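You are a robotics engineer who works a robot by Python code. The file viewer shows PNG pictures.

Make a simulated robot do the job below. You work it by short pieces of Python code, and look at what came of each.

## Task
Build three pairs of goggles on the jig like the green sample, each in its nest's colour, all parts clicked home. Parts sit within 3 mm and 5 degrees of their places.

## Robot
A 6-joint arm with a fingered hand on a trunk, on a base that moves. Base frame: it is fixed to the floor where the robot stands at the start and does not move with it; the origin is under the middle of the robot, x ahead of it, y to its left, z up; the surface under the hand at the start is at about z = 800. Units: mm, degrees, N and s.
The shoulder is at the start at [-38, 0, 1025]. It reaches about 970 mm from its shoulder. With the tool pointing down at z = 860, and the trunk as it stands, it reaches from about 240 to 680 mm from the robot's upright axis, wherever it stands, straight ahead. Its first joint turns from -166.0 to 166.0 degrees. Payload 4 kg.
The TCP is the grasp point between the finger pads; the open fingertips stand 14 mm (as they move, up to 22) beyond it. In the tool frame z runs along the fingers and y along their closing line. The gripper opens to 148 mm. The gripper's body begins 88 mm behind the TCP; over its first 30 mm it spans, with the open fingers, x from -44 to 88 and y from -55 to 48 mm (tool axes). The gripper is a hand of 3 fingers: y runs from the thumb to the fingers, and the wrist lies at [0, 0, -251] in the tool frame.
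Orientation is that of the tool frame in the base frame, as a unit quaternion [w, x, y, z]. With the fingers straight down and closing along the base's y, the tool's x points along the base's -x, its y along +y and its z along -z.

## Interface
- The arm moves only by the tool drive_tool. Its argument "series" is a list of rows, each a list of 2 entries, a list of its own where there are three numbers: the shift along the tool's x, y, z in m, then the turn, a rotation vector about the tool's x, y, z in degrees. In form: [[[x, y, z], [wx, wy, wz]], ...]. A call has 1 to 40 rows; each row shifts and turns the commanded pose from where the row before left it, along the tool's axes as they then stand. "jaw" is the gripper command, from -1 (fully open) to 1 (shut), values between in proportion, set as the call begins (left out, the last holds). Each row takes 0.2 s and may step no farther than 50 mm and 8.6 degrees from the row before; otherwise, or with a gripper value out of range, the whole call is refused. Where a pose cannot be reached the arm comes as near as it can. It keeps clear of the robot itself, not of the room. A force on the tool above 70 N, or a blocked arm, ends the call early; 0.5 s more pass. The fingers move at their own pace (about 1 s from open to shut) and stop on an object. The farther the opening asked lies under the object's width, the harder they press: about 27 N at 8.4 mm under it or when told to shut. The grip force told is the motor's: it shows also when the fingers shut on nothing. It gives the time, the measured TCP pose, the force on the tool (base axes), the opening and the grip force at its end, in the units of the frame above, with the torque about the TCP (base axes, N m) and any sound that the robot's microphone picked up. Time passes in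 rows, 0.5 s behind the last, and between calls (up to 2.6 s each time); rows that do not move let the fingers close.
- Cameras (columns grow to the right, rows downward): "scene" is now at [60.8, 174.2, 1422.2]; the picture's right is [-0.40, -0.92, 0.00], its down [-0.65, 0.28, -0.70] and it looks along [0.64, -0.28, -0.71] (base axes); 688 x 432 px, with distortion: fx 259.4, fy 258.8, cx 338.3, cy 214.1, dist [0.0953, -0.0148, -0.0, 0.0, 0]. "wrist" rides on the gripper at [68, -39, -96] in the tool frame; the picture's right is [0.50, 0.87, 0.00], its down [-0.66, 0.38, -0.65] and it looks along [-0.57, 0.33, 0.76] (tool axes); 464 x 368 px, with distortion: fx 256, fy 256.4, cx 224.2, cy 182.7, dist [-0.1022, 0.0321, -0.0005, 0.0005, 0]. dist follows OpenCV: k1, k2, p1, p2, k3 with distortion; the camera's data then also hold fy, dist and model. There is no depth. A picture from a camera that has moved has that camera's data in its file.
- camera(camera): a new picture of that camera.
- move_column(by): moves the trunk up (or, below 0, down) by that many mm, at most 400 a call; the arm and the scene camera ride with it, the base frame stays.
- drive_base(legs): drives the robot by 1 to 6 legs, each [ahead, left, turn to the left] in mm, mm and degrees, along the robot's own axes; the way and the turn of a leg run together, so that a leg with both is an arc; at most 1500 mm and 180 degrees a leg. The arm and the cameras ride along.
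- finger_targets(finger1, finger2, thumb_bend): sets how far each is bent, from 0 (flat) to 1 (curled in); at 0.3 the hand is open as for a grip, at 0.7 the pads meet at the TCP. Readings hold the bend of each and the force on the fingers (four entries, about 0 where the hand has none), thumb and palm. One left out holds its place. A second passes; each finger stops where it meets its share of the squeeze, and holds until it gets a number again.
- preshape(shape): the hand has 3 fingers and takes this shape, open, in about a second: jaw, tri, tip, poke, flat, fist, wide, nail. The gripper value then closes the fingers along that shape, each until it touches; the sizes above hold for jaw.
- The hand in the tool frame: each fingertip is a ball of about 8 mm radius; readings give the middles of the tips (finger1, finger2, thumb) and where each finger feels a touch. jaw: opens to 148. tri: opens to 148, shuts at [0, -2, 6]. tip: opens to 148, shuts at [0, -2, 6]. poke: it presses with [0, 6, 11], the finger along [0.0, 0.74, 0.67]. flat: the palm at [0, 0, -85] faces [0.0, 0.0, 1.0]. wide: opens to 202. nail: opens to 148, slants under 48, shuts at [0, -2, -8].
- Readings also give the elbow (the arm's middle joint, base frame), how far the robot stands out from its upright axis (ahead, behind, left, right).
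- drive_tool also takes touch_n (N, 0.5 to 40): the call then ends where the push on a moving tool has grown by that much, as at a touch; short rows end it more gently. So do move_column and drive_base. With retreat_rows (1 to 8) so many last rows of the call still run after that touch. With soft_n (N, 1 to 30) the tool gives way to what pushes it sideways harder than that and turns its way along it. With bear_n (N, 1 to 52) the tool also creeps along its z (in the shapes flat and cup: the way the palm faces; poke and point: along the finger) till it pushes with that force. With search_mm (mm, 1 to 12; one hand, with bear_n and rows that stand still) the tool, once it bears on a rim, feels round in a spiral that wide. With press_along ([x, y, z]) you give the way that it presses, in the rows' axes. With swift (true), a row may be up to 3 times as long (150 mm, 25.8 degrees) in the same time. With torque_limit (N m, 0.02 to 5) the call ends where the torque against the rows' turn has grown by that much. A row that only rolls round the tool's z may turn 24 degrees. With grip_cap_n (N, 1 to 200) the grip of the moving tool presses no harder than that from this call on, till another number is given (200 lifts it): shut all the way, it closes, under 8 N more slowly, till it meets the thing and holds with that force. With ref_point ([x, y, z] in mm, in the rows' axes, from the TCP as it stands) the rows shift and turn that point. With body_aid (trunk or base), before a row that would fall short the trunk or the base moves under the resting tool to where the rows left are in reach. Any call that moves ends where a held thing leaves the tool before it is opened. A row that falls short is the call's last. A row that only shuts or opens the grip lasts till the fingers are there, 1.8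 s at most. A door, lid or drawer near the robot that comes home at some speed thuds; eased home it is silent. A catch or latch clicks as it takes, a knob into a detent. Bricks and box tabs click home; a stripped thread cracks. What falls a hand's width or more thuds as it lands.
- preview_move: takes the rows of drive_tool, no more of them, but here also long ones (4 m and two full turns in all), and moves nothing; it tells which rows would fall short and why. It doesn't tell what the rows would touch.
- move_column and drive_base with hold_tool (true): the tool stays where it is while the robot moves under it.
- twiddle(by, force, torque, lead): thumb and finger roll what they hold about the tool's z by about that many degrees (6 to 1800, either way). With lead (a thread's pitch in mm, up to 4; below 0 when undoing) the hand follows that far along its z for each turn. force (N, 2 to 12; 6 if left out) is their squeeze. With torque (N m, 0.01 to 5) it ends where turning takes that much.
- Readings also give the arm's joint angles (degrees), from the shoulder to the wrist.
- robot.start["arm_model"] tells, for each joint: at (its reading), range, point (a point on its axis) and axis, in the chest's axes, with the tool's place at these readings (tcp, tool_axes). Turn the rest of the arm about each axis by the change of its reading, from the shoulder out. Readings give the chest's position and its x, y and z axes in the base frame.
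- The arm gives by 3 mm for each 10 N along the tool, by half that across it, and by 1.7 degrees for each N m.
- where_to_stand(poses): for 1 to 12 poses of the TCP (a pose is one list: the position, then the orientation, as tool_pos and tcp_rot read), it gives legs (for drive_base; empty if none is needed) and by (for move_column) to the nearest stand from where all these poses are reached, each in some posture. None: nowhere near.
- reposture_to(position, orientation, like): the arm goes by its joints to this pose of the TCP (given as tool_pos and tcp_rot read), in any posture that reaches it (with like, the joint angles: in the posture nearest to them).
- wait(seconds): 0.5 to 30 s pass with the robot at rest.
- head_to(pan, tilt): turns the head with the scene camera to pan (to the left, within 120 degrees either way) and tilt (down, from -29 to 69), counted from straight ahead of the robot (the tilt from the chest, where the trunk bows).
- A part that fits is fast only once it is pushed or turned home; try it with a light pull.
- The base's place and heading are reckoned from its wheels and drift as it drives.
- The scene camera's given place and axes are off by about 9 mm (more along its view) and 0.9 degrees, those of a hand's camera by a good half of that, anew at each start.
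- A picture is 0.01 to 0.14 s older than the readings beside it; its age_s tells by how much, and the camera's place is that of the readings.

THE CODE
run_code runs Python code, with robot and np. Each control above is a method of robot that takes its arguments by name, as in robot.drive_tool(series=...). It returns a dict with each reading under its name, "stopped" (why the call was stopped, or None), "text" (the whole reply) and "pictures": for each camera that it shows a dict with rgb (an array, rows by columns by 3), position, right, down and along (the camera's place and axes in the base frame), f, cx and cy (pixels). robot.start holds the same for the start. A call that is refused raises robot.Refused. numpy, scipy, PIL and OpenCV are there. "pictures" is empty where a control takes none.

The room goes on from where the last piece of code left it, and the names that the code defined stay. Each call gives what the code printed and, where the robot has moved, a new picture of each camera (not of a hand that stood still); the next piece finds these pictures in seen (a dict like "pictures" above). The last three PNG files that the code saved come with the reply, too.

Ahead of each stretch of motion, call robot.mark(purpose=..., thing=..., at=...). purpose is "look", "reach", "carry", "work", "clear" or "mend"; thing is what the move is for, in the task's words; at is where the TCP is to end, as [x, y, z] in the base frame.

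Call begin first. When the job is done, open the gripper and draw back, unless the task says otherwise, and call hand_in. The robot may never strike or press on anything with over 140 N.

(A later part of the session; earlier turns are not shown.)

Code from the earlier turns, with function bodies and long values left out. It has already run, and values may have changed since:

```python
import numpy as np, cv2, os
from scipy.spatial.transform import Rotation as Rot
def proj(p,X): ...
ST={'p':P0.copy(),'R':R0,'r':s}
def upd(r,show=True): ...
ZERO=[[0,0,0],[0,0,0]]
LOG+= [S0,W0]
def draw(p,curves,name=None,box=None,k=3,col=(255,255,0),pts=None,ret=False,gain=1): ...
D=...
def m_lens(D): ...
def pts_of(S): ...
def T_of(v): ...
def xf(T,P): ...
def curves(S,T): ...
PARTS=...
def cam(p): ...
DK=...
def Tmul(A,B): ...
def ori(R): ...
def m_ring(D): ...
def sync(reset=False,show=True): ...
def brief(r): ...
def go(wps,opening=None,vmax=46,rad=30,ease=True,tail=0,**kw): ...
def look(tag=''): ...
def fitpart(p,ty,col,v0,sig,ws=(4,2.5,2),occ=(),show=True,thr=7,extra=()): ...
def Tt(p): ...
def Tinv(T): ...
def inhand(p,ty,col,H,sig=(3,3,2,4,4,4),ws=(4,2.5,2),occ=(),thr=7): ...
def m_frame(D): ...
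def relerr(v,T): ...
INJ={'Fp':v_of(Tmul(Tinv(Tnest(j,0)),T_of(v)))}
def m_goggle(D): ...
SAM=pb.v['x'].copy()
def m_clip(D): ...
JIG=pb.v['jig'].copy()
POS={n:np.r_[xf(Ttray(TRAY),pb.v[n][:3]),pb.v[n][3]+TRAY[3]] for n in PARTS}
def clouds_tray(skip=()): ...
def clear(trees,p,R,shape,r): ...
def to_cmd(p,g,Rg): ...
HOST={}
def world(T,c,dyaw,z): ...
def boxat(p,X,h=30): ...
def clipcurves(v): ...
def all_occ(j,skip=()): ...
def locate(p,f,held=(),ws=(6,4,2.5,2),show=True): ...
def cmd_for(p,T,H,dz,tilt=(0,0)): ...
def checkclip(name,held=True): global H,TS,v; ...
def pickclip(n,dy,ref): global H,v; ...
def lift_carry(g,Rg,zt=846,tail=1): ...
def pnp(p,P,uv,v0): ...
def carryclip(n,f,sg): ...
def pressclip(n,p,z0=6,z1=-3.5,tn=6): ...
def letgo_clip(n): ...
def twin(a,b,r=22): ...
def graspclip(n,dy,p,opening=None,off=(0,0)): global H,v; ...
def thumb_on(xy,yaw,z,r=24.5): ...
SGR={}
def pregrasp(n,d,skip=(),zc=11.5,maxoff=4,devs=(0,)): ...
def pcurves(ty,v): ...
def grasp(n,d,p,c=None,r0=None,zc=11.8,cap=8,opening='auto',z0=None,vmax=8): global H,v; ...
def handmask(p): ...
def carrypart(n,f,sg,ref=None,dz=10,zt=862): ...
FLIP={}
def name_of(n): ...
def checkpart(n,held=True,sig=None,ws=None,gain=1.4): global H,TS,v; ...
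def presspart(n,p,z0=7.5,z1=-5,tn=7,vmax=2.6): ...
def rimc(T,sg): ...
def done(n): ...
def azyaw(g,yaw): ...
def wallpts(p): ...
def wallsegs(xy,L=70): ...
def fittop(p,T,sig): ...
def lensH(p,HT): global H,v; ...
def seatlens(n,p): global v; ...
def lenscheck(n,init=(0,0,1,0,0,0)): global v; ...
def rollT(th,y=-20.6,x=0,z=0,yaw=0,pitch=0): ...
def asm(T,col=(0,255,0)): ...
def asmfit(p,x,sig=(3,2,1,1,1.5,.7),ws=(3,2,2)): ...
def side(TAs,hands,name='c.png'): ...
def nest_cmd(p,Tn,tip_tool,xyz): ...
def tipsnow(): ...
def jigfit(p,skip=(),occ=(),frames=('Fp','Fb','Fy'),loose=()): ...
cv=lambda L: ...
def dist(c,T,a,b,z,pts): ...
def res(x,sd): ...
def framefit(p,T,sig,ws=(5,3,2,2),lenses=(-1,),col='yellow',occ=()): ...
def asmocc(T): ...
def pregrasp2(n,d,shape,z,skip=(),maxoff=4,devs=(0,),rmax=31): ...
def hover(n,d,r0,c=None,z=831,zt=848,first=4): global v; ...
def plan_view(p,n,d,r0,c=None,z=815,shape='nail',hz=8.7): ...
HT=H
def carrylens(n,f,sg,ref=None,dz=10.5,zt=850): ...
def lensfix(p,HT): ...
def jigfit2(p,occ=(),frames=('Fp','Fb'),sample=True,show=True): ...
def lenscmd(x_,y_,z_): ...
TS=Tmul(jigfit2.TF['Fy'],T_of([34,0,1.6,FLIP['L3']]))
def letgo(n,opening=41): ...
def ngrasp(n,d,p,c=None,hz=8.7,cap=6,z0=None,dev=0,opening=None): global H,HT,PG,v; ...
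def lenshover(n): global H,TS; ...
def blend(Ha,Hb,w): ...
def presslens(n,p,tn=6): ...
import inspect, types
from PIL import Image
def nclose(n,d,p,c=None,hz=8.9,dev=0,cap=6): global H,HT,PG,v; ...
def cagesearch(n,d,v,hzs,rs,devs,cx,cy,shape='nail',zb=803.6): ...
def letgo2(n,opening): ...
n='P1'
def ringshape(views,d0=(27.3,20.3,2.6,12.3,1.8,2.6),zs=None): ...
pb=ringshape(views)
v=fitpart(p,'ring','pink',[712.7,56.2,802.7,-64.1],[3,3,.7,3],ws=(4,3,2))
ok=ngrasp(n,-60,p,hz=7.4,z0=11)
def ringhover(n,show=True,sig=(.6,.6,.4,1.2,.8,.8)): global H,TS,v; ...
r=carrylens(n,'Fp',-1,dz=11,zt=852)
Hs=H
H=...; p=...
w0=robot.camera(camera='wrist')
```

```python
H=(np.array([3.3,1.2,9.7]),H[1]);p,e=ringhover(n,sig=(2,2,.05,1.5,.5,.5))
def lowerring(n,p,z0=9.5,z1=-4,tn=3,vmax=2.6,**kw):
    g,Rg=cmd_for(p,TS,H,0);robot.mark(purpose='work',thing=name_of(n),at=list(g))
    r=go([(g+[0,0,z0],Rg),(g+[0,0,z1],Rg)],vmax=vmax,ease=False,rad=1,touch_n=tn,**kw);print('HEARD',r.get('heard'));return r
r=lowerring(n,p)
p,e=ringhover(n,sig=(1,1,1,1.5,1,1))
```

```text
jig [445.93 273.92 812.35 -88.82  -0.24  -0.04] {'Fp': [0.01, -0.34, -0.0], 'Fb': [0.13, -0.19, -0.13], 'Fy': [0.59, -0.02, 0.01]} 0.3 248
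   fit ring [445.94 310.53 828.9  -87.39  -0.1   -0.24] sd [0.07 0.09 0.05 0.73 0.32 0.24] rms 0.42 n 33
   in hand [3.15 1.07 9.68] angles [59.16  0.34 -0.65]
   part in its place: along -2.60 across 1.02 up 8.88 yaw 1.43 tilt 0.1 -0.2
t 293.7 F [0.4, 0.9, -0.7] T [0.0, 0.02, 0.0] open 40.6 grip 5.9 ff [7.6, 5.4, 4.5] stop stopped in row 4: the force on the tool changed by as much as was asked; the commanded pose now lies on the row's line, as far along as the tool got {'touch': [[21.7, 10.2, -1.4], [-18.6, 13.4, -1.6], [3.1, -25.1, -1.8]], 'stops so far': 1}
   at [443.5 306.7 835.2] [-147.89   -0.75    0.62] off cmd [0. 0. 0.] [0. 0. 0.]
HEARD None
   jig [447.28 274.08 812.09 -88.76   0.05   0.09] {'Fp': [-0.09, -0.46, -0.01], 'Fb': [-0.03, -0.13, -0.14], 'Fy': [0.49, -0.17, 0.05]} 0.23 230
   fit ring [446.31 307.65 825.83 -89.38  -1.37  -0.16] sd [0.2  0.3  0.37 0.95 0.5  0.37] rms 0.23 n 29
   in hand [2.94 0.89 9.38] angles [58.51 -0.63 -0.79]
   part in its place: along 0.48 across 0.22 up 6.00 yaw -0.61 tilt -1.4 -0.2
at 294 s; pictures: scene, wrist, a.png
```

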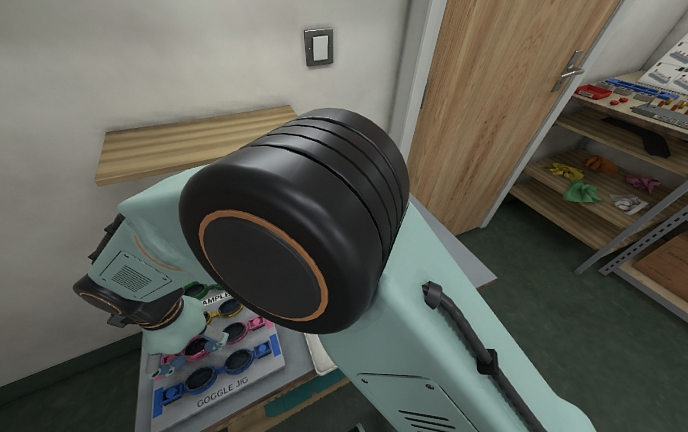

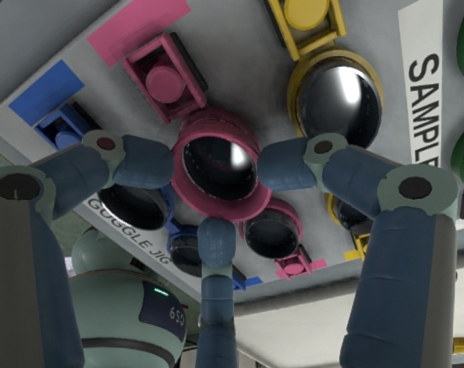

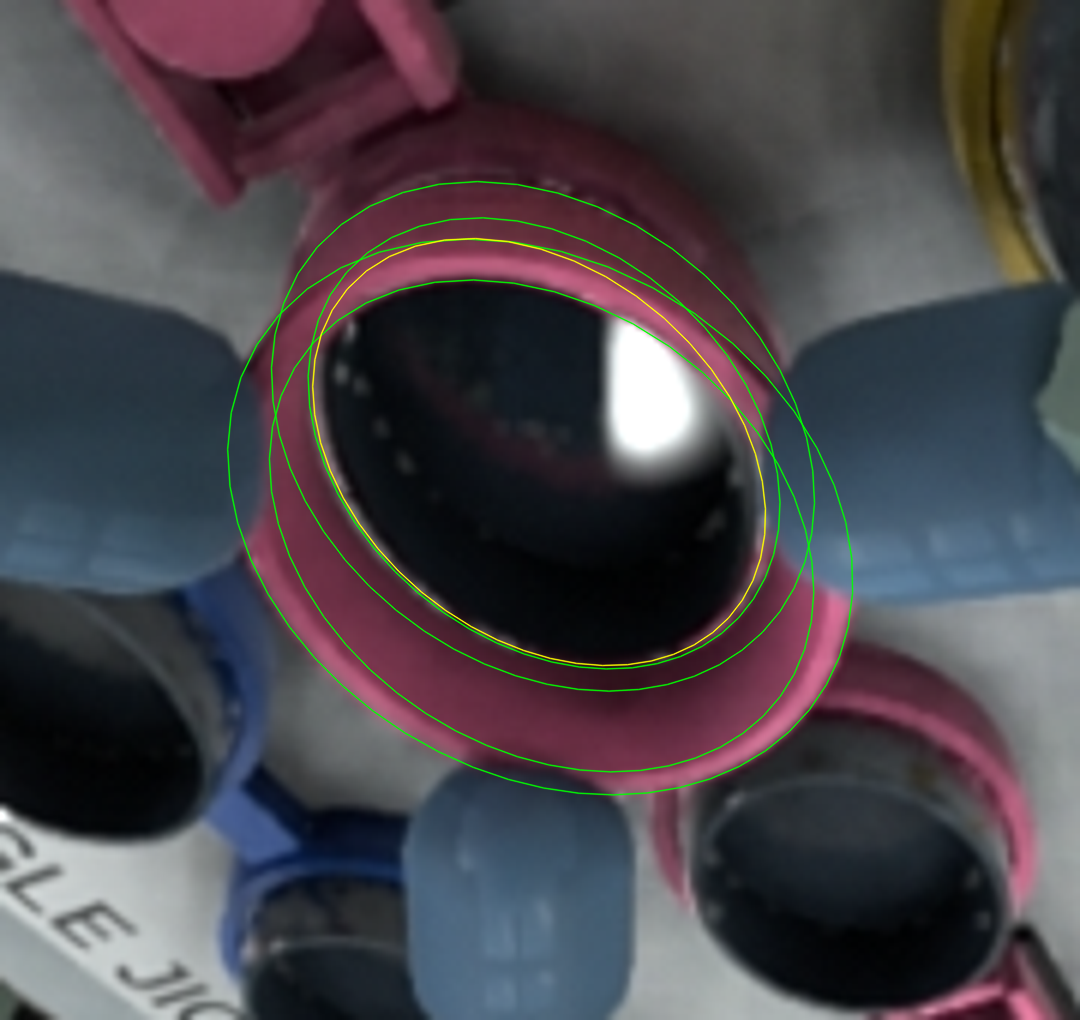

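```python
g,Rg=cmd_for(p,TS,H,0);print(g-ST['c'],ori(Rg)-ori(ST['cR']))
c=ST['c'].copy();Rc=Rot.from_euler('z',.5,degrees=True)*ST['cR'];gx=np.r_[g[:2],c[2]]
r=go([(gx+[0,0,-.5],Rc),(gx+[0,0,-11],Rc)],vmax=2.2,ease=False,rad=1,touch_n=6);print('HEARD',r.get('heard'))
p,e=ringhover(n,sig=(1,1,1,1.5,1,1))
```

```text
[-0.44681182  0.41293446 -6.07179204] [0.62 1.41 0.27]
t 294.9 F [1.4, -0.2, 0.3] T [-0.03, 0.01, -0.01] open 40.8 grip 5.3 ff [9.2, 5.1, 5.3] stop stopped in row 4: the force on the tool changed by as much as was asked; the commanded pose now lies on the row's line, as far along as the tool got {'touch': [[22.5, 11.8, -2.3], [-17.8, 13.7, -2.5], [3.1, -25.4, -0.8]], 'stops so far': 1}
   at [443.3 306.8 834.9] [-147.53   -0.53    0.61] off cmd [0. 0. 0.] [0. 0. 0.]
HEARD None
   jig [447.65 274.02 812.1  -88.76   0.07  -0.03] {'Fp': [-0.11, -0.42, 0.01], 'Fb': [0.01, -0.25, -0.11], 'Fy': [0.44, -0.18, 0.05]} 0.23 234
   fit ring [446.35 308.08 825.8  -88.72  -0.48  -1.12] sd [0.19 0.29 0.36 0.92 0.49 0.37] rms 0.16 n 29
   in hand [3.3  0.7  9.09] angles [58.8   0.04 -1.75]
   part in its place: along 0.04 across -0.12 up 6.01 yaw 0.04 tilt -0.5 -1.1
at 295 s; pictures: scene, wrist, a.png
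```

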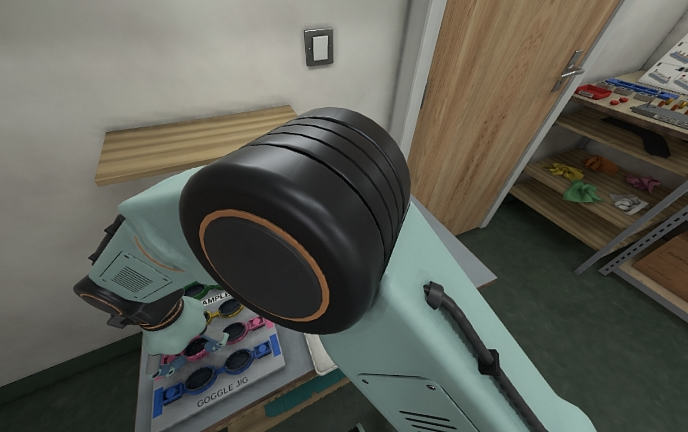

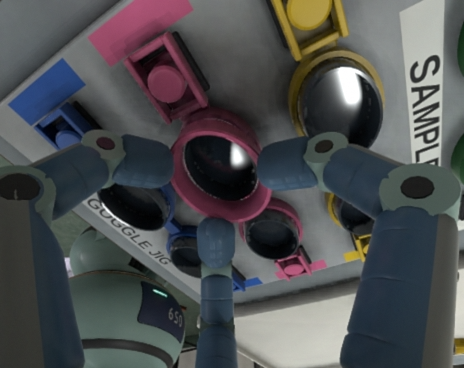

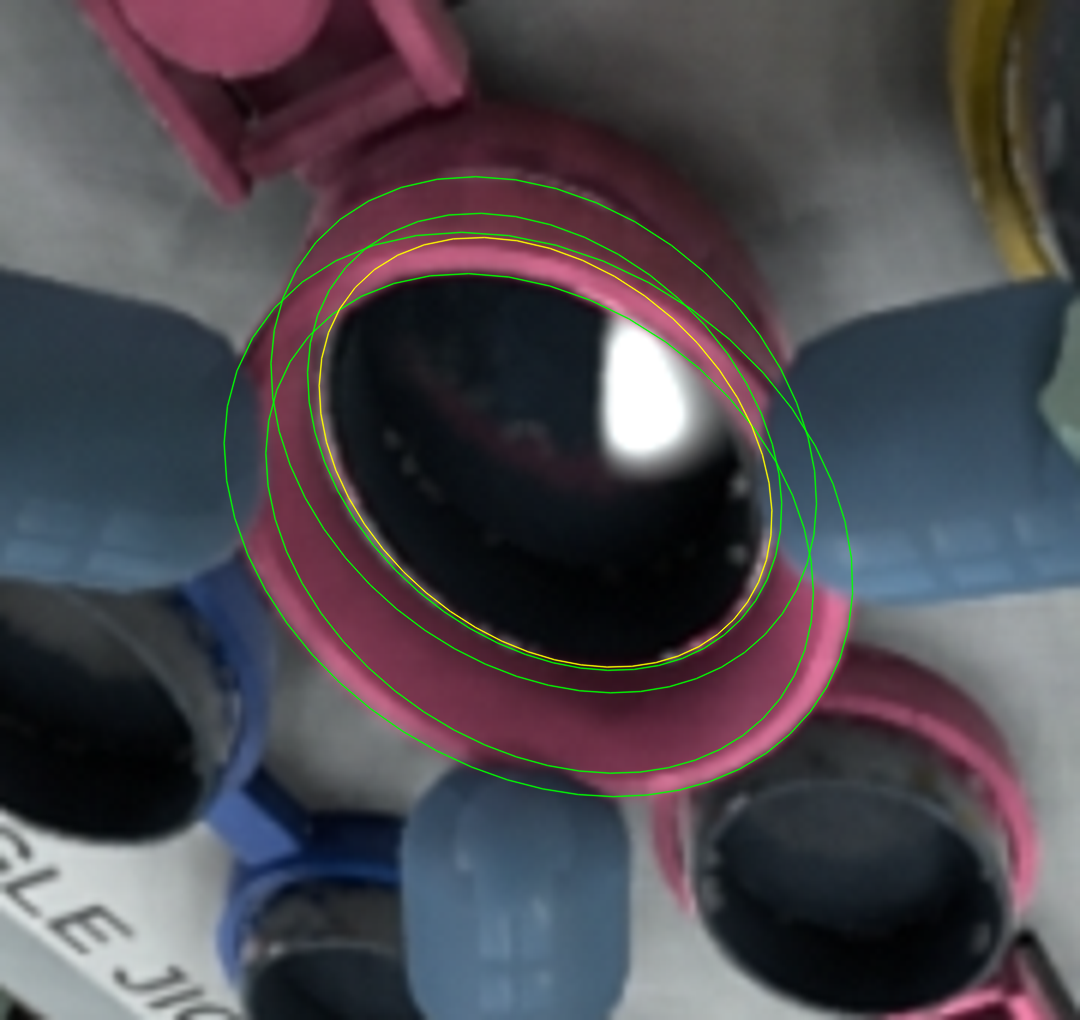

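```python
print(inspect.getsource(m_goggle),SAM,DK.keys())
Ts=Tmul(T_of(JIG),T_of(SAM));cand=[]
for q in LOG:
    if q['cam']!='wrist' or 'hand' not in q: continue
    for sg in(-1,1):
        T=Tmul(Ts,T_of([sg*34,0,8,0]));uv=proj(cam(q),xf(T,pts_of(m_ring(D))))
        ins=(uv[:,0]>3)&(uv[:,0]<460)&(uv[:,1]>3)&(uv[:,1]<364)
        if ins.mean()<.7: continue
        ui=np.round(uv[ins]).astype(int);fr=(~q['hand'][ui[:,1],ui[:,0]]).sum()/len(uv);dv=q['position']-T[0]
        if fr>.7: cand.append((round(np.linalg.norm(dv)),q['id'],sg,round(fr,2),round(np.degrees(np.arctan2(dv[2],np.hypot(*dv[:2]))))))
cand.sort();print(cand)
def crop_at(q,T,cs=(),half=55,k=5,gain=1.6):
    c=proj(cam(q),T[0]+[0,0,4]);b=np.r_[c-half,c+half].astype(int);b[2:]=b[:2]+2*half;return draw(cam(q),cs,box=b,k=k,ret=True,gain=gain)
sel=cand[:2]+sorted(cand,key=lambda c:c[4])[:2]
ims=[crop_at(LOG[c[1]],Tmul(Ts,T_of([c[2]*34,0,8,0]))) for c in sel];print(sel)
Image.fromarray(np.vstack([np.hstack(ims[:2]),np.hstack(ims[2:])])).save('a.png')
draw(cam(p),[],'b.png',box=(160,100,285,225),k=8,gain=2.2)
```

```text
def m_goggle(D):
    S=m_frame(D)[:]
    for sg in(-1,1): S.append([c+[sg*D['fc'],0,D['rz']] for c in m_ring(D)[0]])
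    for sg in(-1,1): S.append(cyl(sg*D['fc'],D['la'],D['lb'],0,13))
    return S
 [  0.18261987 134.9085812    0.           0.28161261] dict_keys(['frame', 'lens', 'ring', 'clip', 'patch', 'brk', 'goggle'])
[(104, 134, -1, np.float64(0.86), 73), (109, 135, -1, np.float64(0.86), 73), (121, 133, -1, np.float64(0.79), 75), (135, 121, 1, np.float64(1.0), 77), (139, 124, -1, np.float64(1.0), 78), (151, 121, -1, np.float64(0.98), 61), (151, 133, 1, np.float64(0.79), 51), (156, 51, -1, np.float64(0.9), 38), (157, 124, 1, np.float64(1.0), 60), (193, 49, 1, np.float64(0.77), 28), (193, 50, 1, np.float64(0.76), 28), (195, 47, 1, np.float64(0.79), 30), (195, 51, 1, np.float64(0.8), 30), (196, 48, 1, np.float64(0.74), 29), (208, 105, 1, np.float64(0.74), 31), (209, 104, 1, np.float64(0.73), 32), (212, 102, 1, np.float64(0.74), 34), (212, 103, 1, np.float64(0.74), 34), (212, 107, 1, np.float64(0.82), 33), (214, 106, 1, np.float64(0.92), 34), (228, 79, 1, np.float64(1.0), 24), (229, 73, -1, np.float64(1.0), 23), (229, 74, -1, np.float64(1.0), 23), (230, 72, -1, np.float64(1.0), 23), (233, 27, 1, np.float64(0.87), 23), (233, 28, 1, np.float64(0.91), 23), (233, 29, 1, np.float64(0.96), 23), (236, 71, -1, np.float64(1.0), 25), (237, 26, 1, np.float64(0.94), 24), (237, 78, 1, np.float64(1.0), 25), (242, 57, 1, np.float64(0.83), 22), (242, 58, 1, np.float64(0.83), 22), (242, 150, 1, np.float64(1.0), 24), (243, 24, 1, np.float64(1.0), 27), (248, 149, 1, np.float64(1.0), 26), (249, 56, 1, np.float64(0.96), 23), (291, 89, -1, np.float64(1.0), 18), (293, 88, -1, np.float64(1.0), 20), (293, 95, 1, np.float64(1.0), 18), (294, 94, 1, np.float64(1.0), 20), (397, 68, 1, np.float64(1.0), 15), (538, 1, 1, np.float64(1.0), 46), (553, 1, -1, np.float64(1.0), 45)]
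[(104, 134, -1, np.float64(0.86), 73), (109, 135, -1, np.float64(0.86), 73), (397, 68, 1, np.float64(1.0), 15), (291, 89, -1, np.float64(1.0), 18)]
at 295 s; pictures: a.png, b.png
```

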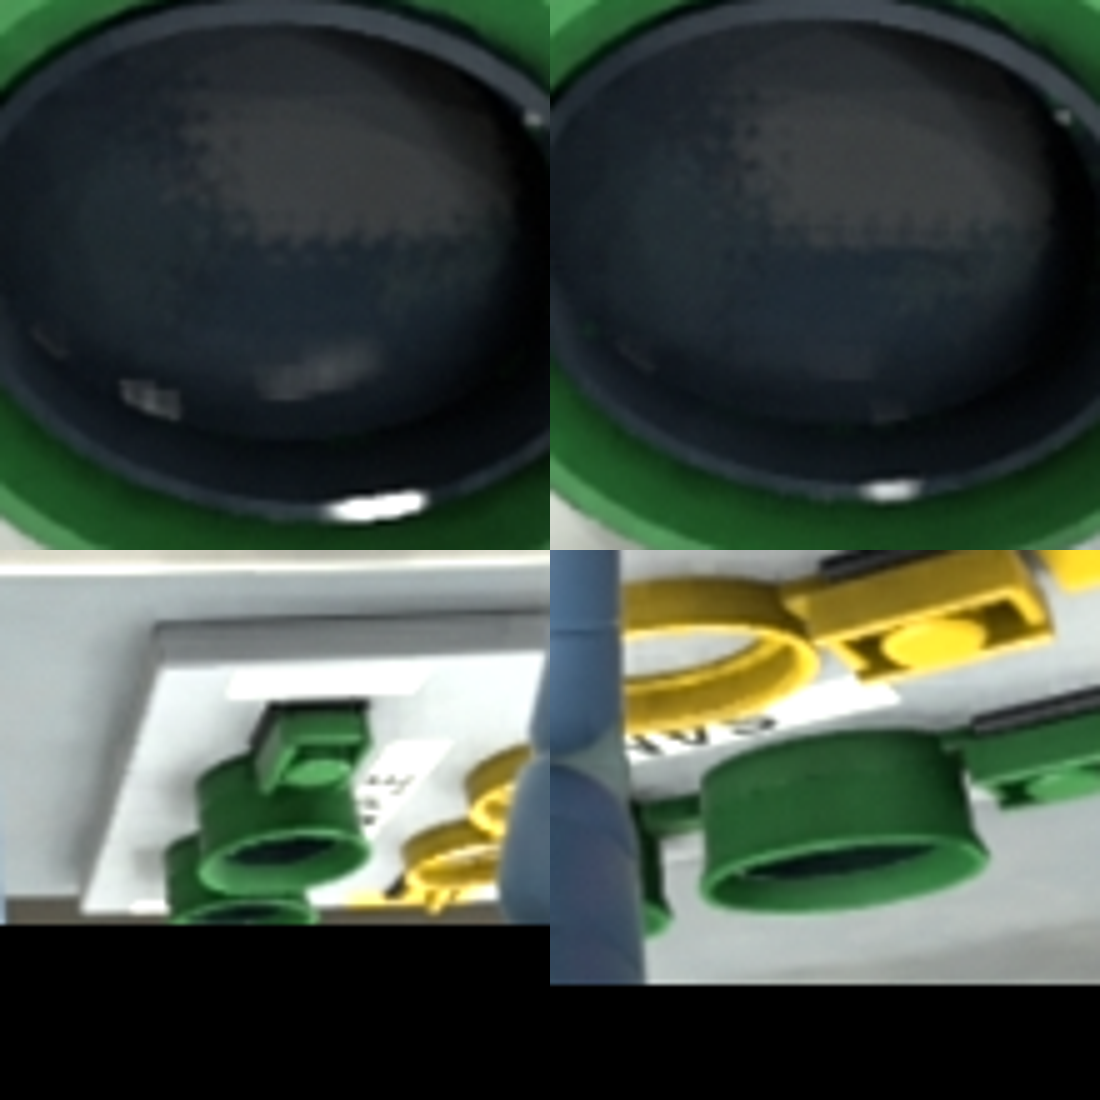

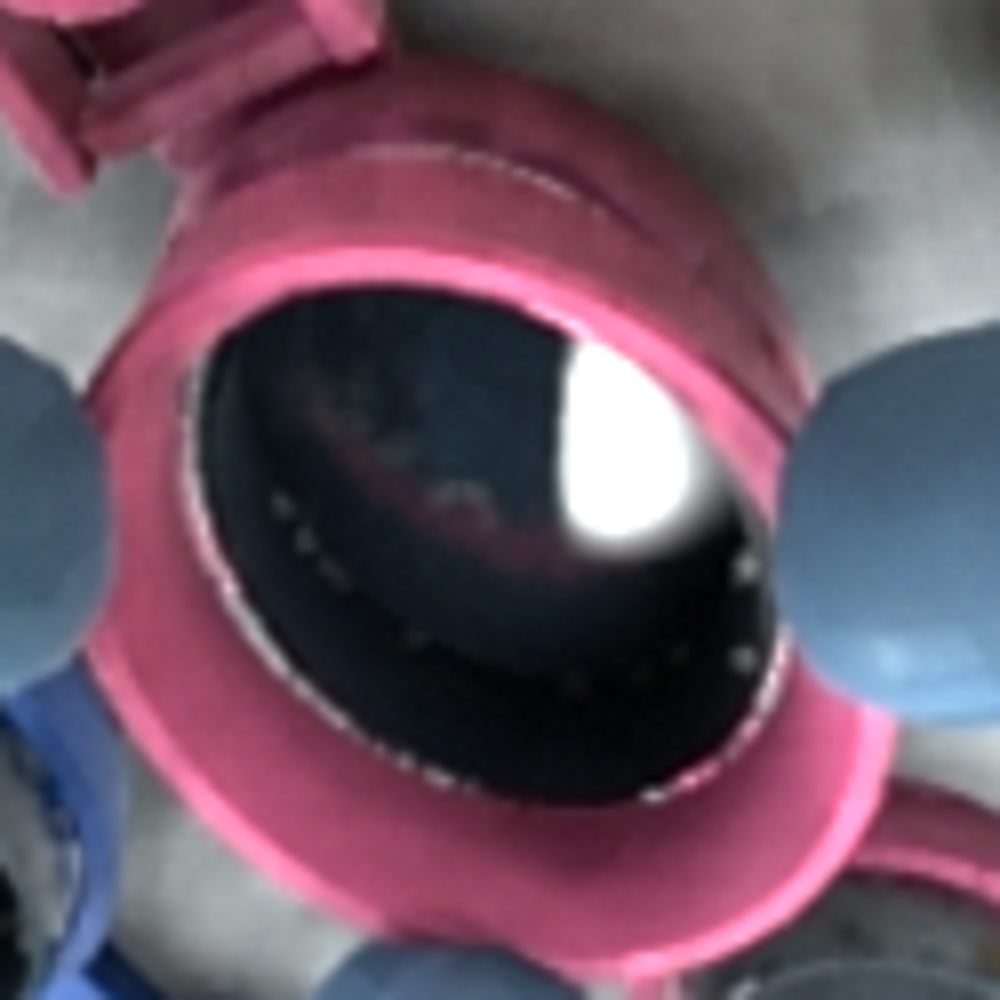

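```python
r=robot.drive_tool(series=[ZERO]*3,bear_n=9,search_mm=2);upd(r,False);brief(r);sync(True);print(r['text'][-500:])
p,e=ringhover(n,sig=(1.5,1.5,1.5,2,1.5,1.5))
```

```text
t 299.5 F [0.5, 0.3, 2.6] T [0.01, -0.07, -0.02] open 41.6 grip 6.5 ff [10.8, 4.8, 5.2] stop stopped in row 3: it sank and bears again, or is held from two sides; the commanded pose is now the measured one {'mean force': [1.08, -0.15, 5.5], 'touch': [[23.2, 12.3, -1.6], [-17.1, 14.2, -3.1], [3.2, -24.3, -2.3]], 'the tool went since the first touch': [-0.2, 0.0, -5.4], 'heard': 'snap', 'stops so far': 1}
   at [441.5 307.3 828.7] [-149.06    1.85    1.1 ] off cmd [0. 0. 0.] [0. 0. 0.]
of: [60.0, -280.0]
the tool went since the first touch: [-0.2, 0.0, -5.4]
trunk travel left (down, up): [-175.0, 142.0]
robot x, y, heading: [90.2, -48.7, 0.3]
stands out: [432.0, 313.0, 451.0, 260.0]
chest position: [19.5, -48.7, 1030.2]
chest axes: [[0.9823, -0.0004, -0.1874], [0.0004, 1.0, 0.0001], [0.1874, -0.0002, 0.9823]]
head pan, tilt: [-23.4, 45.5]
heard: snap
stops so far: 1
stopped in row 3: it sank and bears again, or is held from two sides; the commanded pose is now the measured one
   jig [446.09 275.03 811.99 -88.83  -0.01   0.08] {'Fp': [0.09, -0.26, -0.01], 'Fb': [-0.01, -0.18, -0.13], 'Fy': [0.41, -0.22, 0.1]} 0.23 234
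   fit ring [445.14 308.74 820.35 -91.4    0.27  -0.31] sd [0.31 0.44 0.55 1.3  0.9  0.58] rms 0.17 n 21
   in hand [3.55 0.69 8.5 ] angles [57.69 -1.56 -1.46]
   part in its place: along 0.18 across -0.01 up 0.62 yaw -2.57 tilt 0.3 -0.4
at 299 s; pictures: scene, wrist, a.png
```

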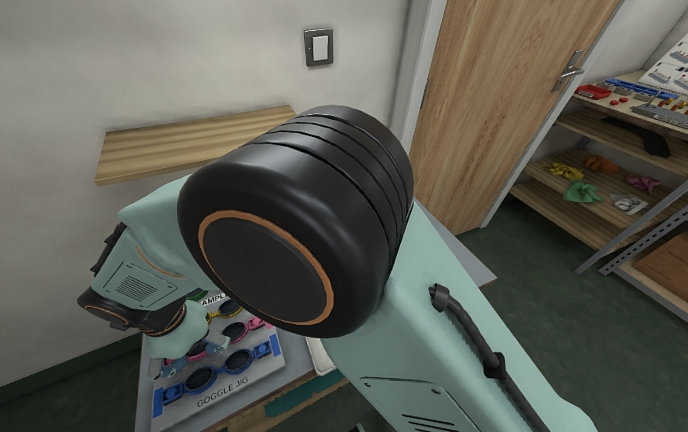

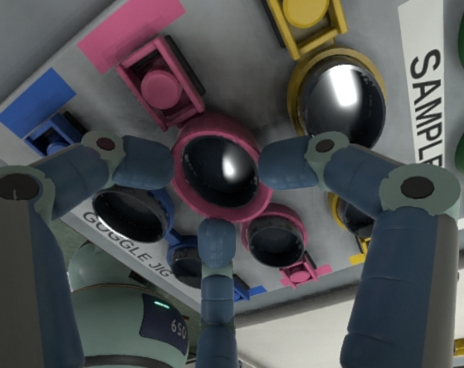

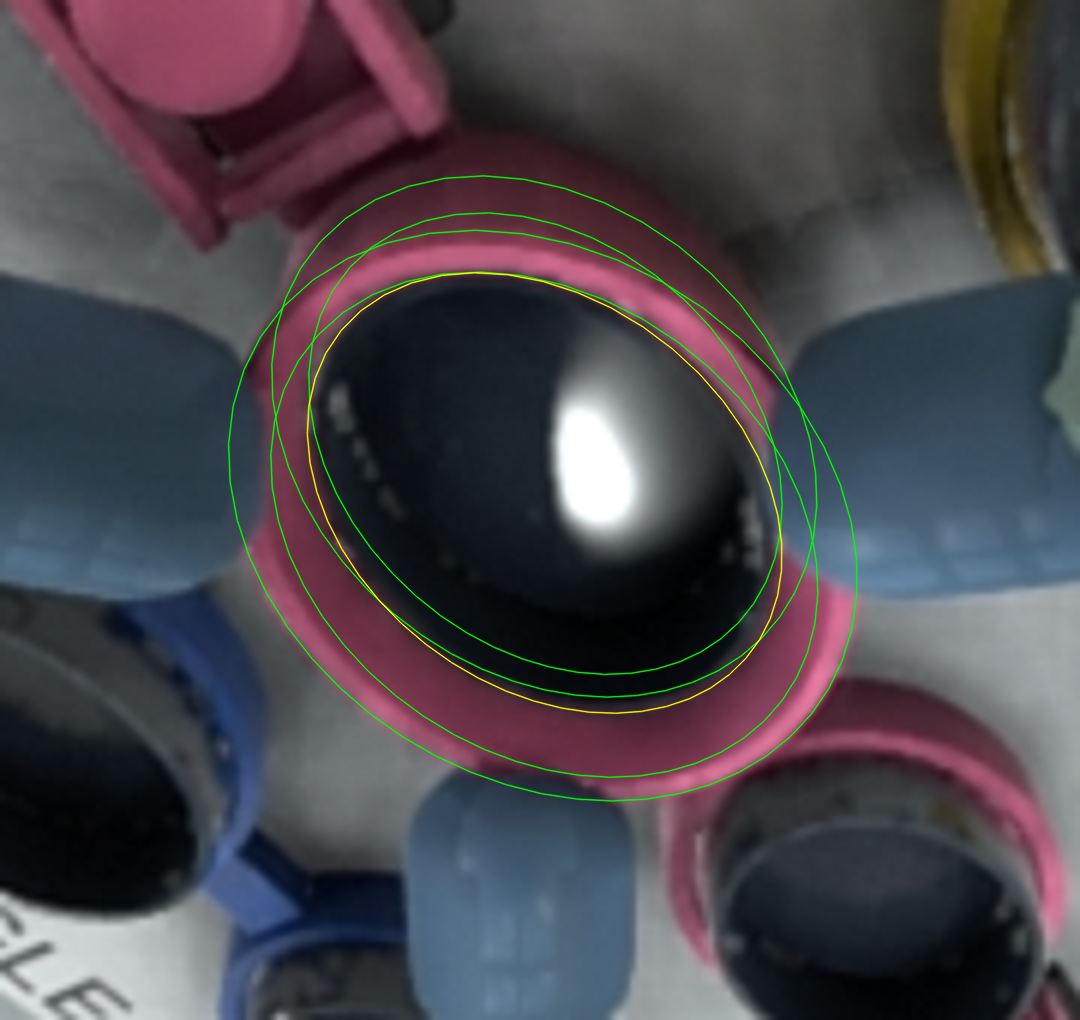

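```python
letgo2('P1',50)
n='P2';POS[n]=np.array([671.5,-189.7,803.4,8.]);p=hover(n,174,36,c=[-1,-1.8],z=831,zt=853,first=5)
o=cagesearch(n,180,v,(7.4,8.4),(35.5,),(0,-4,-8,-12),np.arange(-3,3.1,.5),np.arange(-4,2.1,.5))
b=o[0] or o[1];plan_view(p,n,180+b[5],35.5,c=b[6:8],hz=7.4)
```

```text
t 300.6 F [0.3, 0.3, 0.1] T [0.02, 0.02, 0.0] open 50.1 grip 0.1 ff [0.0, 0.0, 0.0] stop None {'stops so far': 1}
   at [441.2 306.3 827.9] [-149.03    1.7     0.98] off cmd [-0.2 -1.  -1.7] [ 0.03 -0.15 -0.12]
   yaw -147 -> -178
t 304.4 F [-0.6, -0.3, -0.1] T [-0.01, 0.0, -0.01] open 54.7 grip 0.0 ff [0.1, 0.0, 0.0] stop None {'stops so far': 1}
   at [ 670.9 -192.4  830.4] [-178.07   -0.31    0.02] off cmd [ 0.2 -0.8 -0.6] [-0.07 -0.31  0.02]
   fit ring [ 669.51 -189.67  803.44    7.64] sd [0.09 0.06 0.14 0.35] rms 0.29 n 80
   tips [[31.1, 17.9, -4.2], [-30.3, 17.8, -3.1], [-0.6, -36.0, -4.1]]
(-0.2, -0.0, (-0.2, 'wall', 0), 7.4, 35.5, -8, -2.0, -1.5)
(0.3, 0.3, (0.5, 'wall', 0), 8.4, 35.5, -8, -1.5, -1.5)
   clearance [(0.1, 'wall', 0), (3.6, 'Y2', 1), (87.0, 'B2', 1)]
at 304 s; pictures: scene, wrist, a.png, b.png
```

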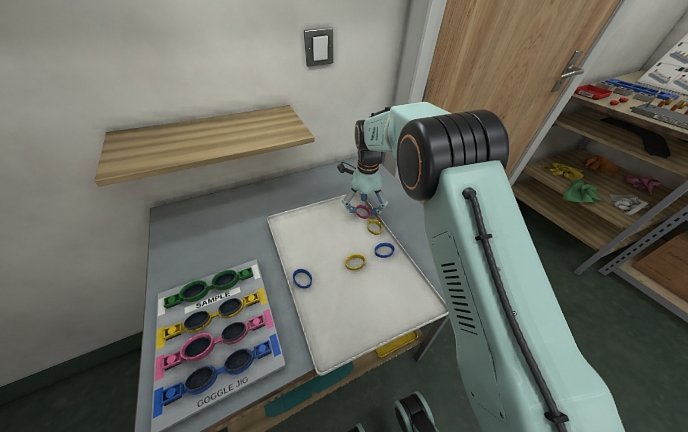

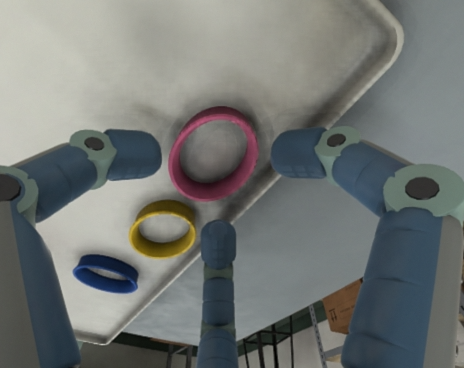

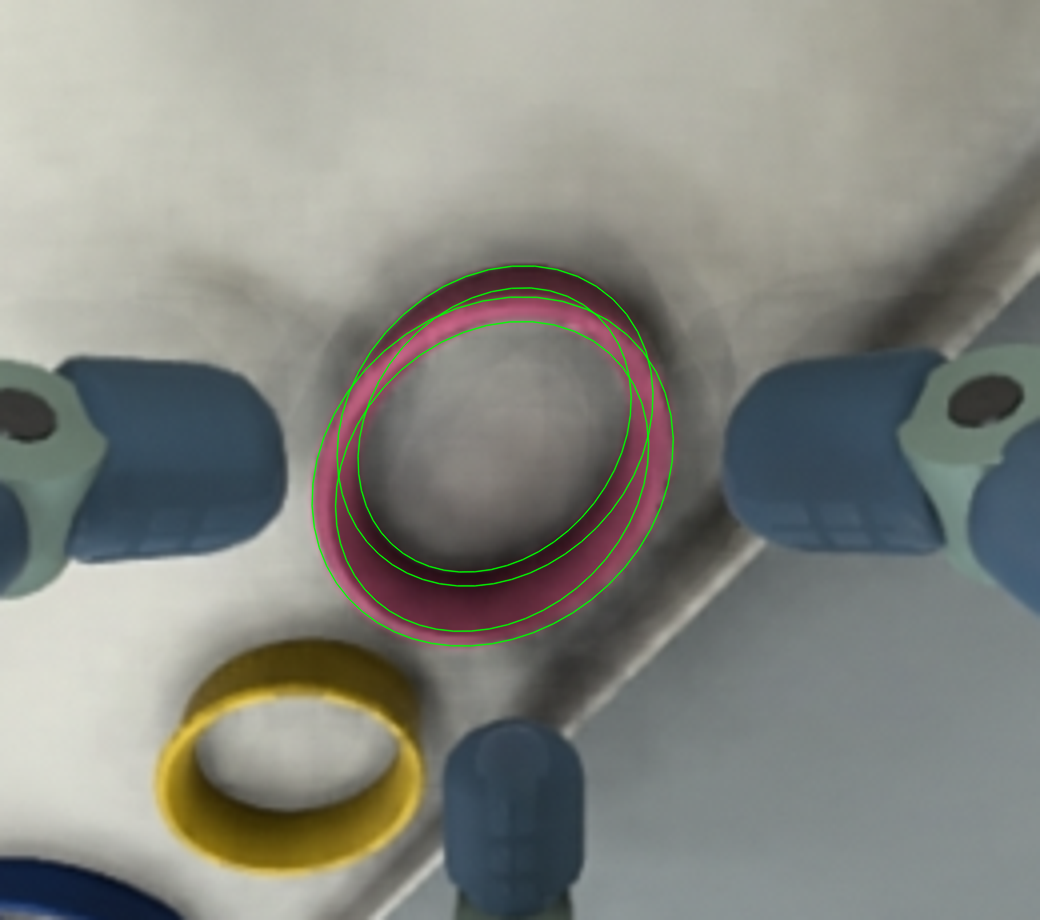

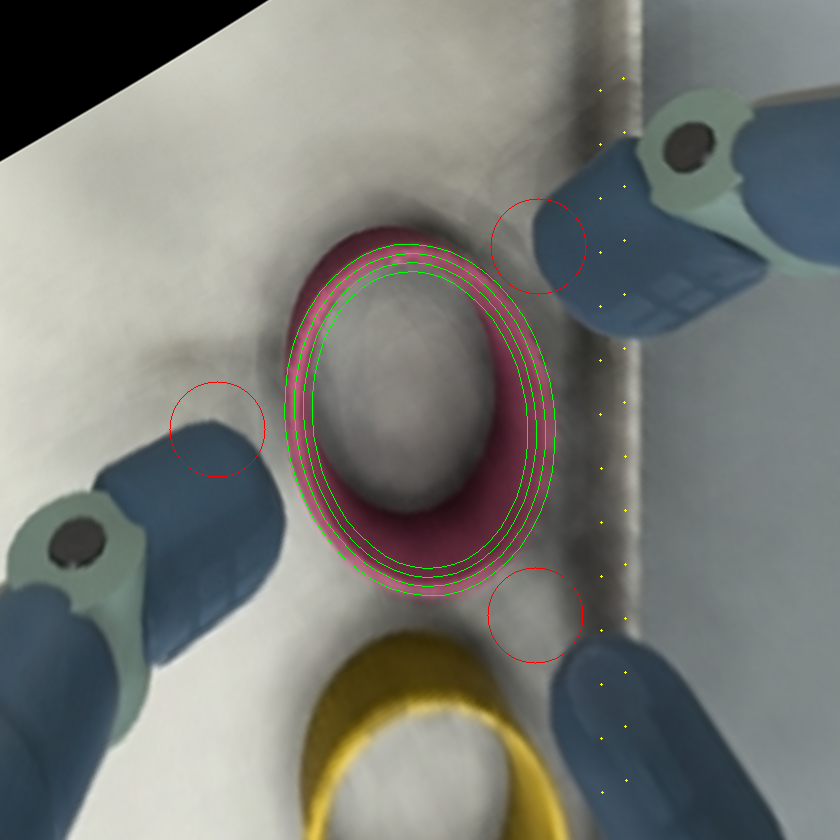

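```python
def rgrasp(n,d,p,c=None,hz=7.4,dzc=1.5,cap=5,dev=0,opening=None,shift=(0,0),z0=11):
    global H,v,PG,HT
    ty,col=PARTS[n][:2];c=SGR[ty,d][0] if c is None else np.array(c,float)
    g,Rg=to_cmd(p,*world(T_of(v),c,d+dev,v[2]+hz));c0=ST['c'].copy();q0=p['q'].copy();vh=v.copy()
    r=go([(g+[0,0,z0],Rg),(g,Rg)],vmax=7,rad=2,opening=opening)
    if r['stopped'] or max(r['finger forces'])>2.5: print('contact on the way down');return False
    p=look();vv=vh+np.r_[p['q']-(q0+g-c0),0]
    v=fitpart(p,ty,col,vv,[1.5,1.5,.8,2]);H=Tmul(Tinv(Tt(p)),T_of(v));print('   before',H[0].round(1))
    dz=float(np.clip(H[0][2]-(hz-dzc),0,3));g2=g+[shift[0],shift[1],-dz]
    r=go([(g2,Rg)],vmax=max(.5,np.linalg.norm(g2-g)/2.9),ease=False,opening=0,grip_cap_n=cap,tail=2);H=(H[0]-Rg.inv().apply(g2-g),H[1])
    p=look();PG=p;H,v=inhand(p,ty,col,H,(2,2,.6,4,.8,.8),ws=(6,4,2.5,2));HT=H
    draw(cam(p),pcurves(ty,v),'c.png',(140,110,300,250),6,(0,255,0),gain=1.4);print('   tips',r['fingertips'])
    return r['finger_force']>2 and min(r['finger forces'][:2]+r['finger forces'][4:5])>.8 and 38<r['opening']<52
g,R=world(T_of(v),[-1.5,-2.2],173,803.6+5.9);print(clear(clouds_tray([n]),g+[0,2,0],R,'nail',30.5))
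ok=rgrasp(n,180,p,c=[-1.5,-2.2],dev=-7);print(ok)
```

```text
[(2.0, 'wall', 1), (4.1, 'Y2', 1), (88.1, 'B2', 1)]
t 305.6 F [0.1, -0.1, 0.0] T [0.0, 0.02, 0.0] open 54.7 grip 0.1 ff [0.0, 0.0, 0.0] stop None {'stops so far': 1}
   at [ 669.7 -190.4  811.8] [-179.     -0.24   -0.1 ] off cmd [1.5 0.8 0.3] [ 0.29 -0.24 -0.1 ]
   fit ring [ 670.38 -188.85  804.93    9.1 ] sd [0.08 0.06 0.12 0.33] rms 0.36 n 68
   before [ 0.7 -1.6  6.8]
t 307.0 F [0.3, -0.4, -0.6] T [-0.01, -0.01, 0.0] open 45.8 grip 4.5 ff [3.2, 3.0, 4.0] stop None {'mean force': [0.27, 0.15, 0.02], 'touch': [[20.3, 11.6, -6.2], [-22.0, 10.4, -5.5], [-0.7, -25.7, -7.9]], 'stops so far': 1}
   at [ 669.4 -190.8  810.1] [-179.03   -0.2     0.02] off cmd [ 1.3  0.4 -0.4] [ 0.26 -0.2   0.02]
   fit ring [ 669.66 -187.03  804.83    7.7     2.66   -0.06] sd [0.15 0.08 0.18 0.52 0.31 0.21] rms 0.22 n 59
   in hand [ 0.3  -3.77  5.3 ] angles [-173.27    2.61   -0.26]
   tips [[25.4, 14.9, -8.4], [-24.9, 15.1, -7.8], [-0.4, -31.7, -7.7]]
True
at 307 s; pictures: scene, wrist, c.png
```

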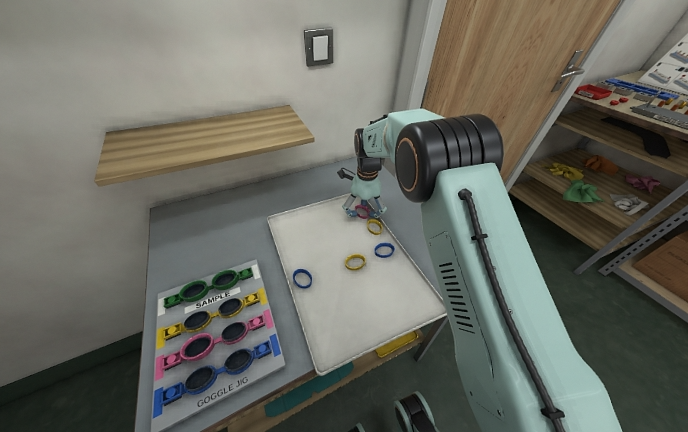

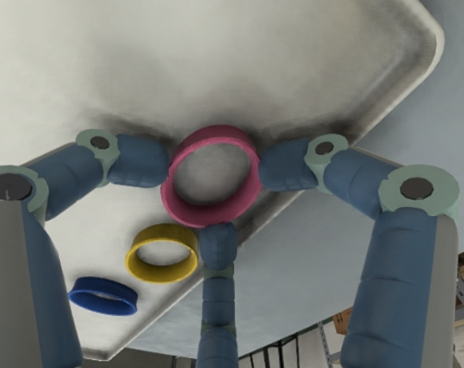

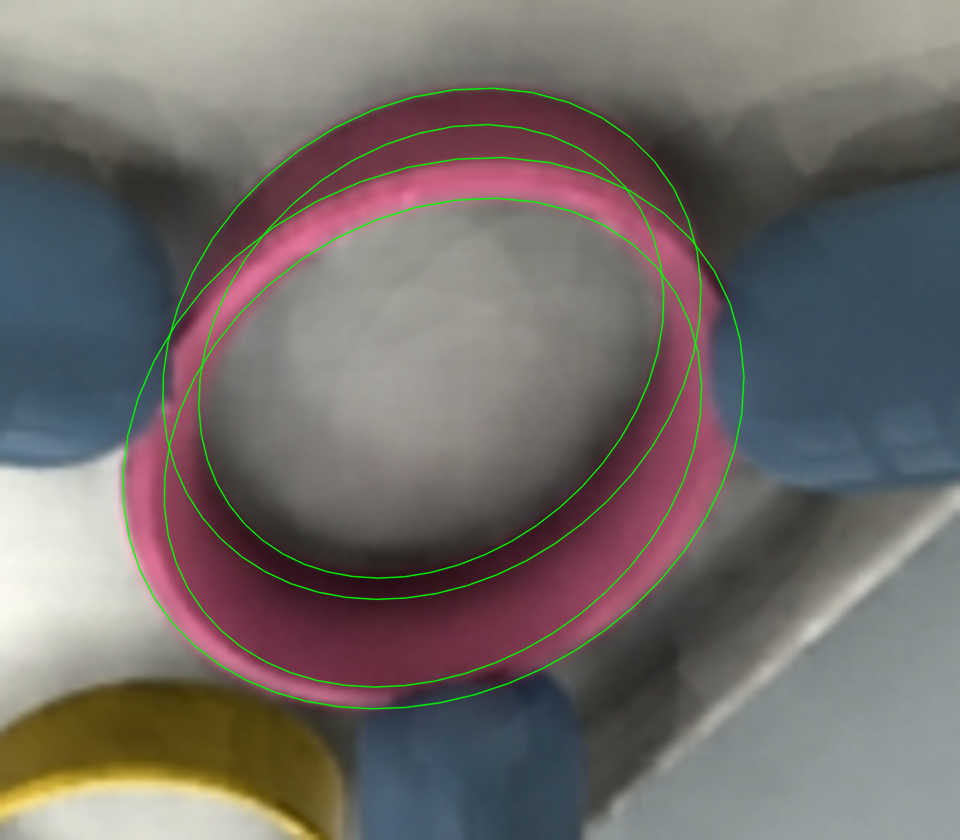

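```python
r=carrylens(n,'Fp',1,dz=10.5,zt=853)
if not r['stopped']: p,e=ringhover(n,sig=(1.5,1.5,1,2,1.5,1.5))
```

```text
yaw -178 -> -96
t 310.6 F [-0.5, 0.5, 0.3] T [0.02, -0.01, 0.02] open 45.8 grip 5.8 ff [2.7, 2.8, 4.5] stop None {'touch': [[21.0, 9.6, -6.2], [-21.8, 9.8, -6.4], [-0.8, -27.0, -7.0]], 'stops so far': 1}
   at [452.6 239.8 835.4] [-95.58   2.43  -0.64] off cmd [ 2.2  0.1 -0.5] [-0.04 -0.19 -0.43]
   jig [447.55 274.32 812.04 -88.85   0.19  -0.12] {'Fp': [-0.23, -0.24, 0.03], 'Fb': [0.21, -0.09, -0.03], 'Fy': [0.47, -0.16, 0.03]} 0.3 146
   fit ring [447.87 241.69 829.87  91.73   1.16  -0.37] sd [0.11 0.22 0.24 0.77 0.44 0.3 ] rms 0.14 n 37
   in hand [ 1.42 -5.14  5.28] angles [-172.71    3.57   -1.09]
   part in its place: along 1.10 across 0.05 up 10.06 yaw 0.54 tilt 1.3 -0.5
at 311 s; pictures: scene, wrist, a.png
```

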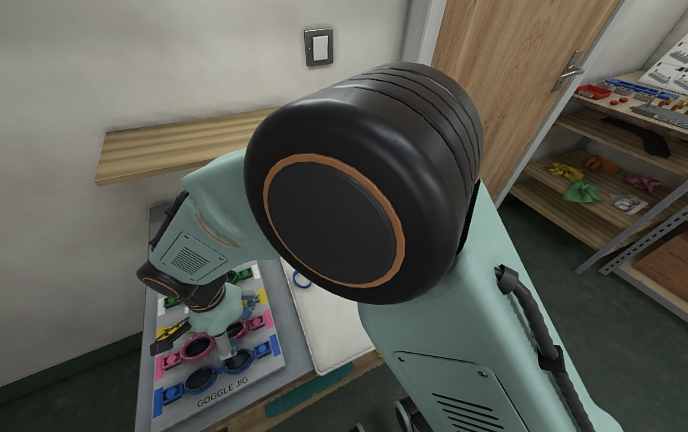

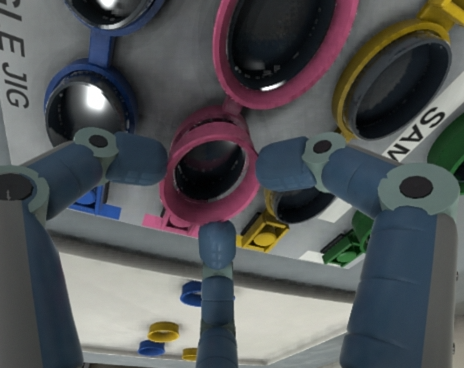

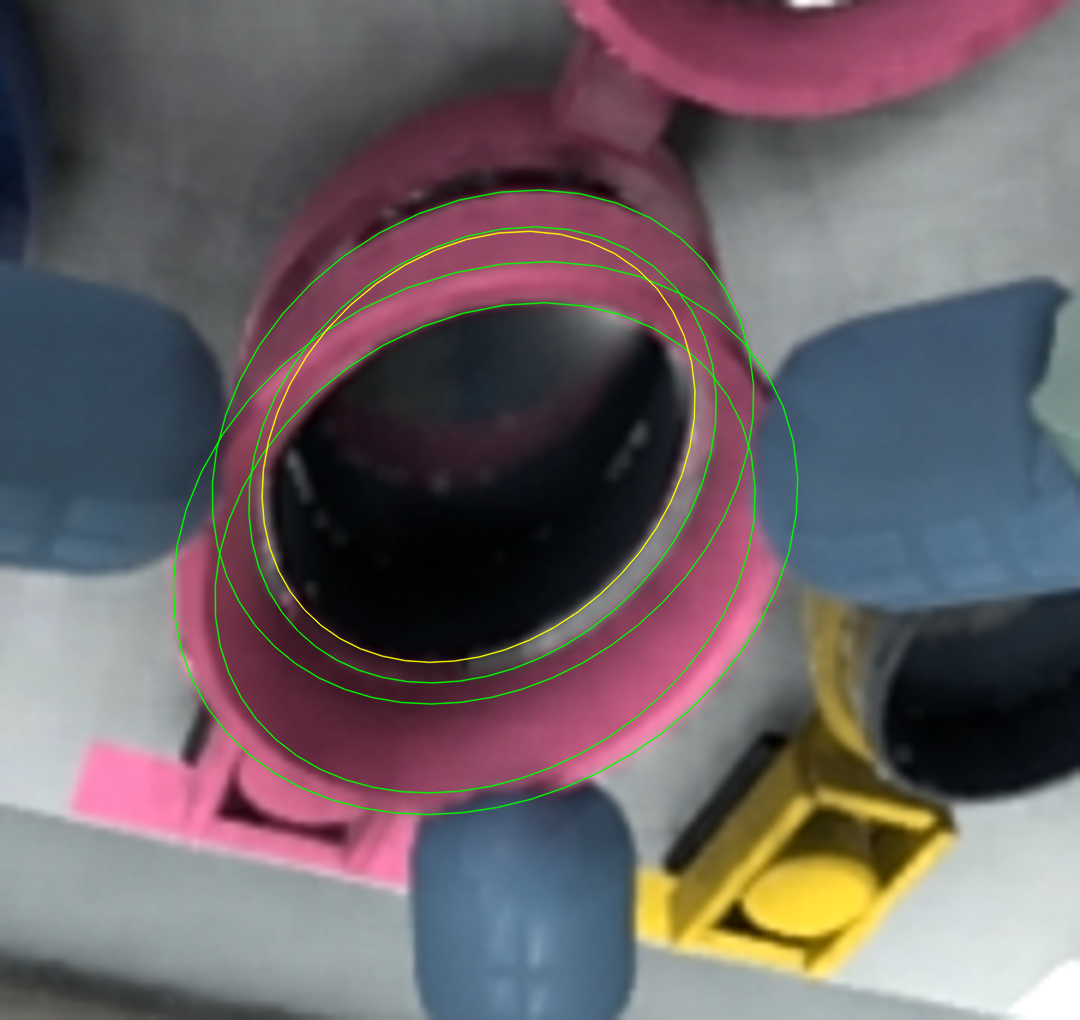

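```python
def seatring(n,p,z0=7.6,bear=9,srch=2):
    g,Rg=cmd_for(p,TS,H,0);robot.mark(purpose='work',thing=name_of(n),at=list(g))
    r=go([(g+[0,0,z0],Rg)],vmax=3,ease=False)
    if r['stopped']: return r
    r=robot.drive_tool(series=[ZERO]*3,bear_n=bear,search_mm=srch,press_along=[float(x) for x in Rg.inv().apply([0,0,-1])]);upd(r,False);brief(r);sync(True);print('HEARD',r.get('heard'));return r
r=seatring(n,p)
p,e=ringhover(n,sig=(1.5,1.5,1.5,2,1.5,1.5))
```

```text
t 311.3 F [-0.1, -0.6, -0.5] T [0.0, 0.01, 0.0] open 45.8 grip 4.9 ff [2.6, 2.8, 4.5] stop None {'touch': [[21.5, 8.8, -6.6], [-22.1, 8.7, -6.4], [-1.2, -27.6, -6.6]], 'stops so far': 1}
   at [452.9 240.4 832.4] [-96.05   3.7   -0.8 ] off cmd [ 2.5  1.8 -1.2] [ 0.02 -0.26 -0.11]
t 313.5 F [-0.3, 0.8, 2.6] T [-0.03, -0.03, 0.04] open 46.6 grip 4.9 ff [4.0, 3.9, 5.1] stop stopped in row 3: it sank and bears again, or is held from two sides; the commanded pose is now the measured one {'mean force': [0.38, -0.1, 4.18], 'touch': [[20.9, 9.4, -7.4], [-22.2, 8.9, -6.6], [-1.5, -27.1, -8.6]], 'the tool went since the first touch': [0.5, 0.1, -2.0], 'heard': 'snap', 'stops so far': 1}
   at [452.3 238.3 824.8] [-95.95  -0.62  -0.76] off cmd [0. 0. 0.] [0. 0. 0.]
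HEARD snap
   jig [446.81 273.65 812.85 -88.8    0.18  -0.14] {'Fp': [-0.22, -0.43, 0.02], 'Fb': [0.18, -0.0, -0.07], 'Fy': [0.44, -0.25, 0.04]} 0.2 122
   fit ring [447.19 239.48 821.12  93.37   2.57   0.63] sd [0.21 0.44 0.43 1.35 0.97 0.51] rms 0.09 n 22
   in hand [ 0.66 -5.18  3.73] angles [-170.68    1.91   -0.09]
   part in its place: along -0.41 across -0.11 up 0.49 yaw 2.16 tilt 2.7 0.5
at 314 s; pictures: scene, wrist, a.png
```

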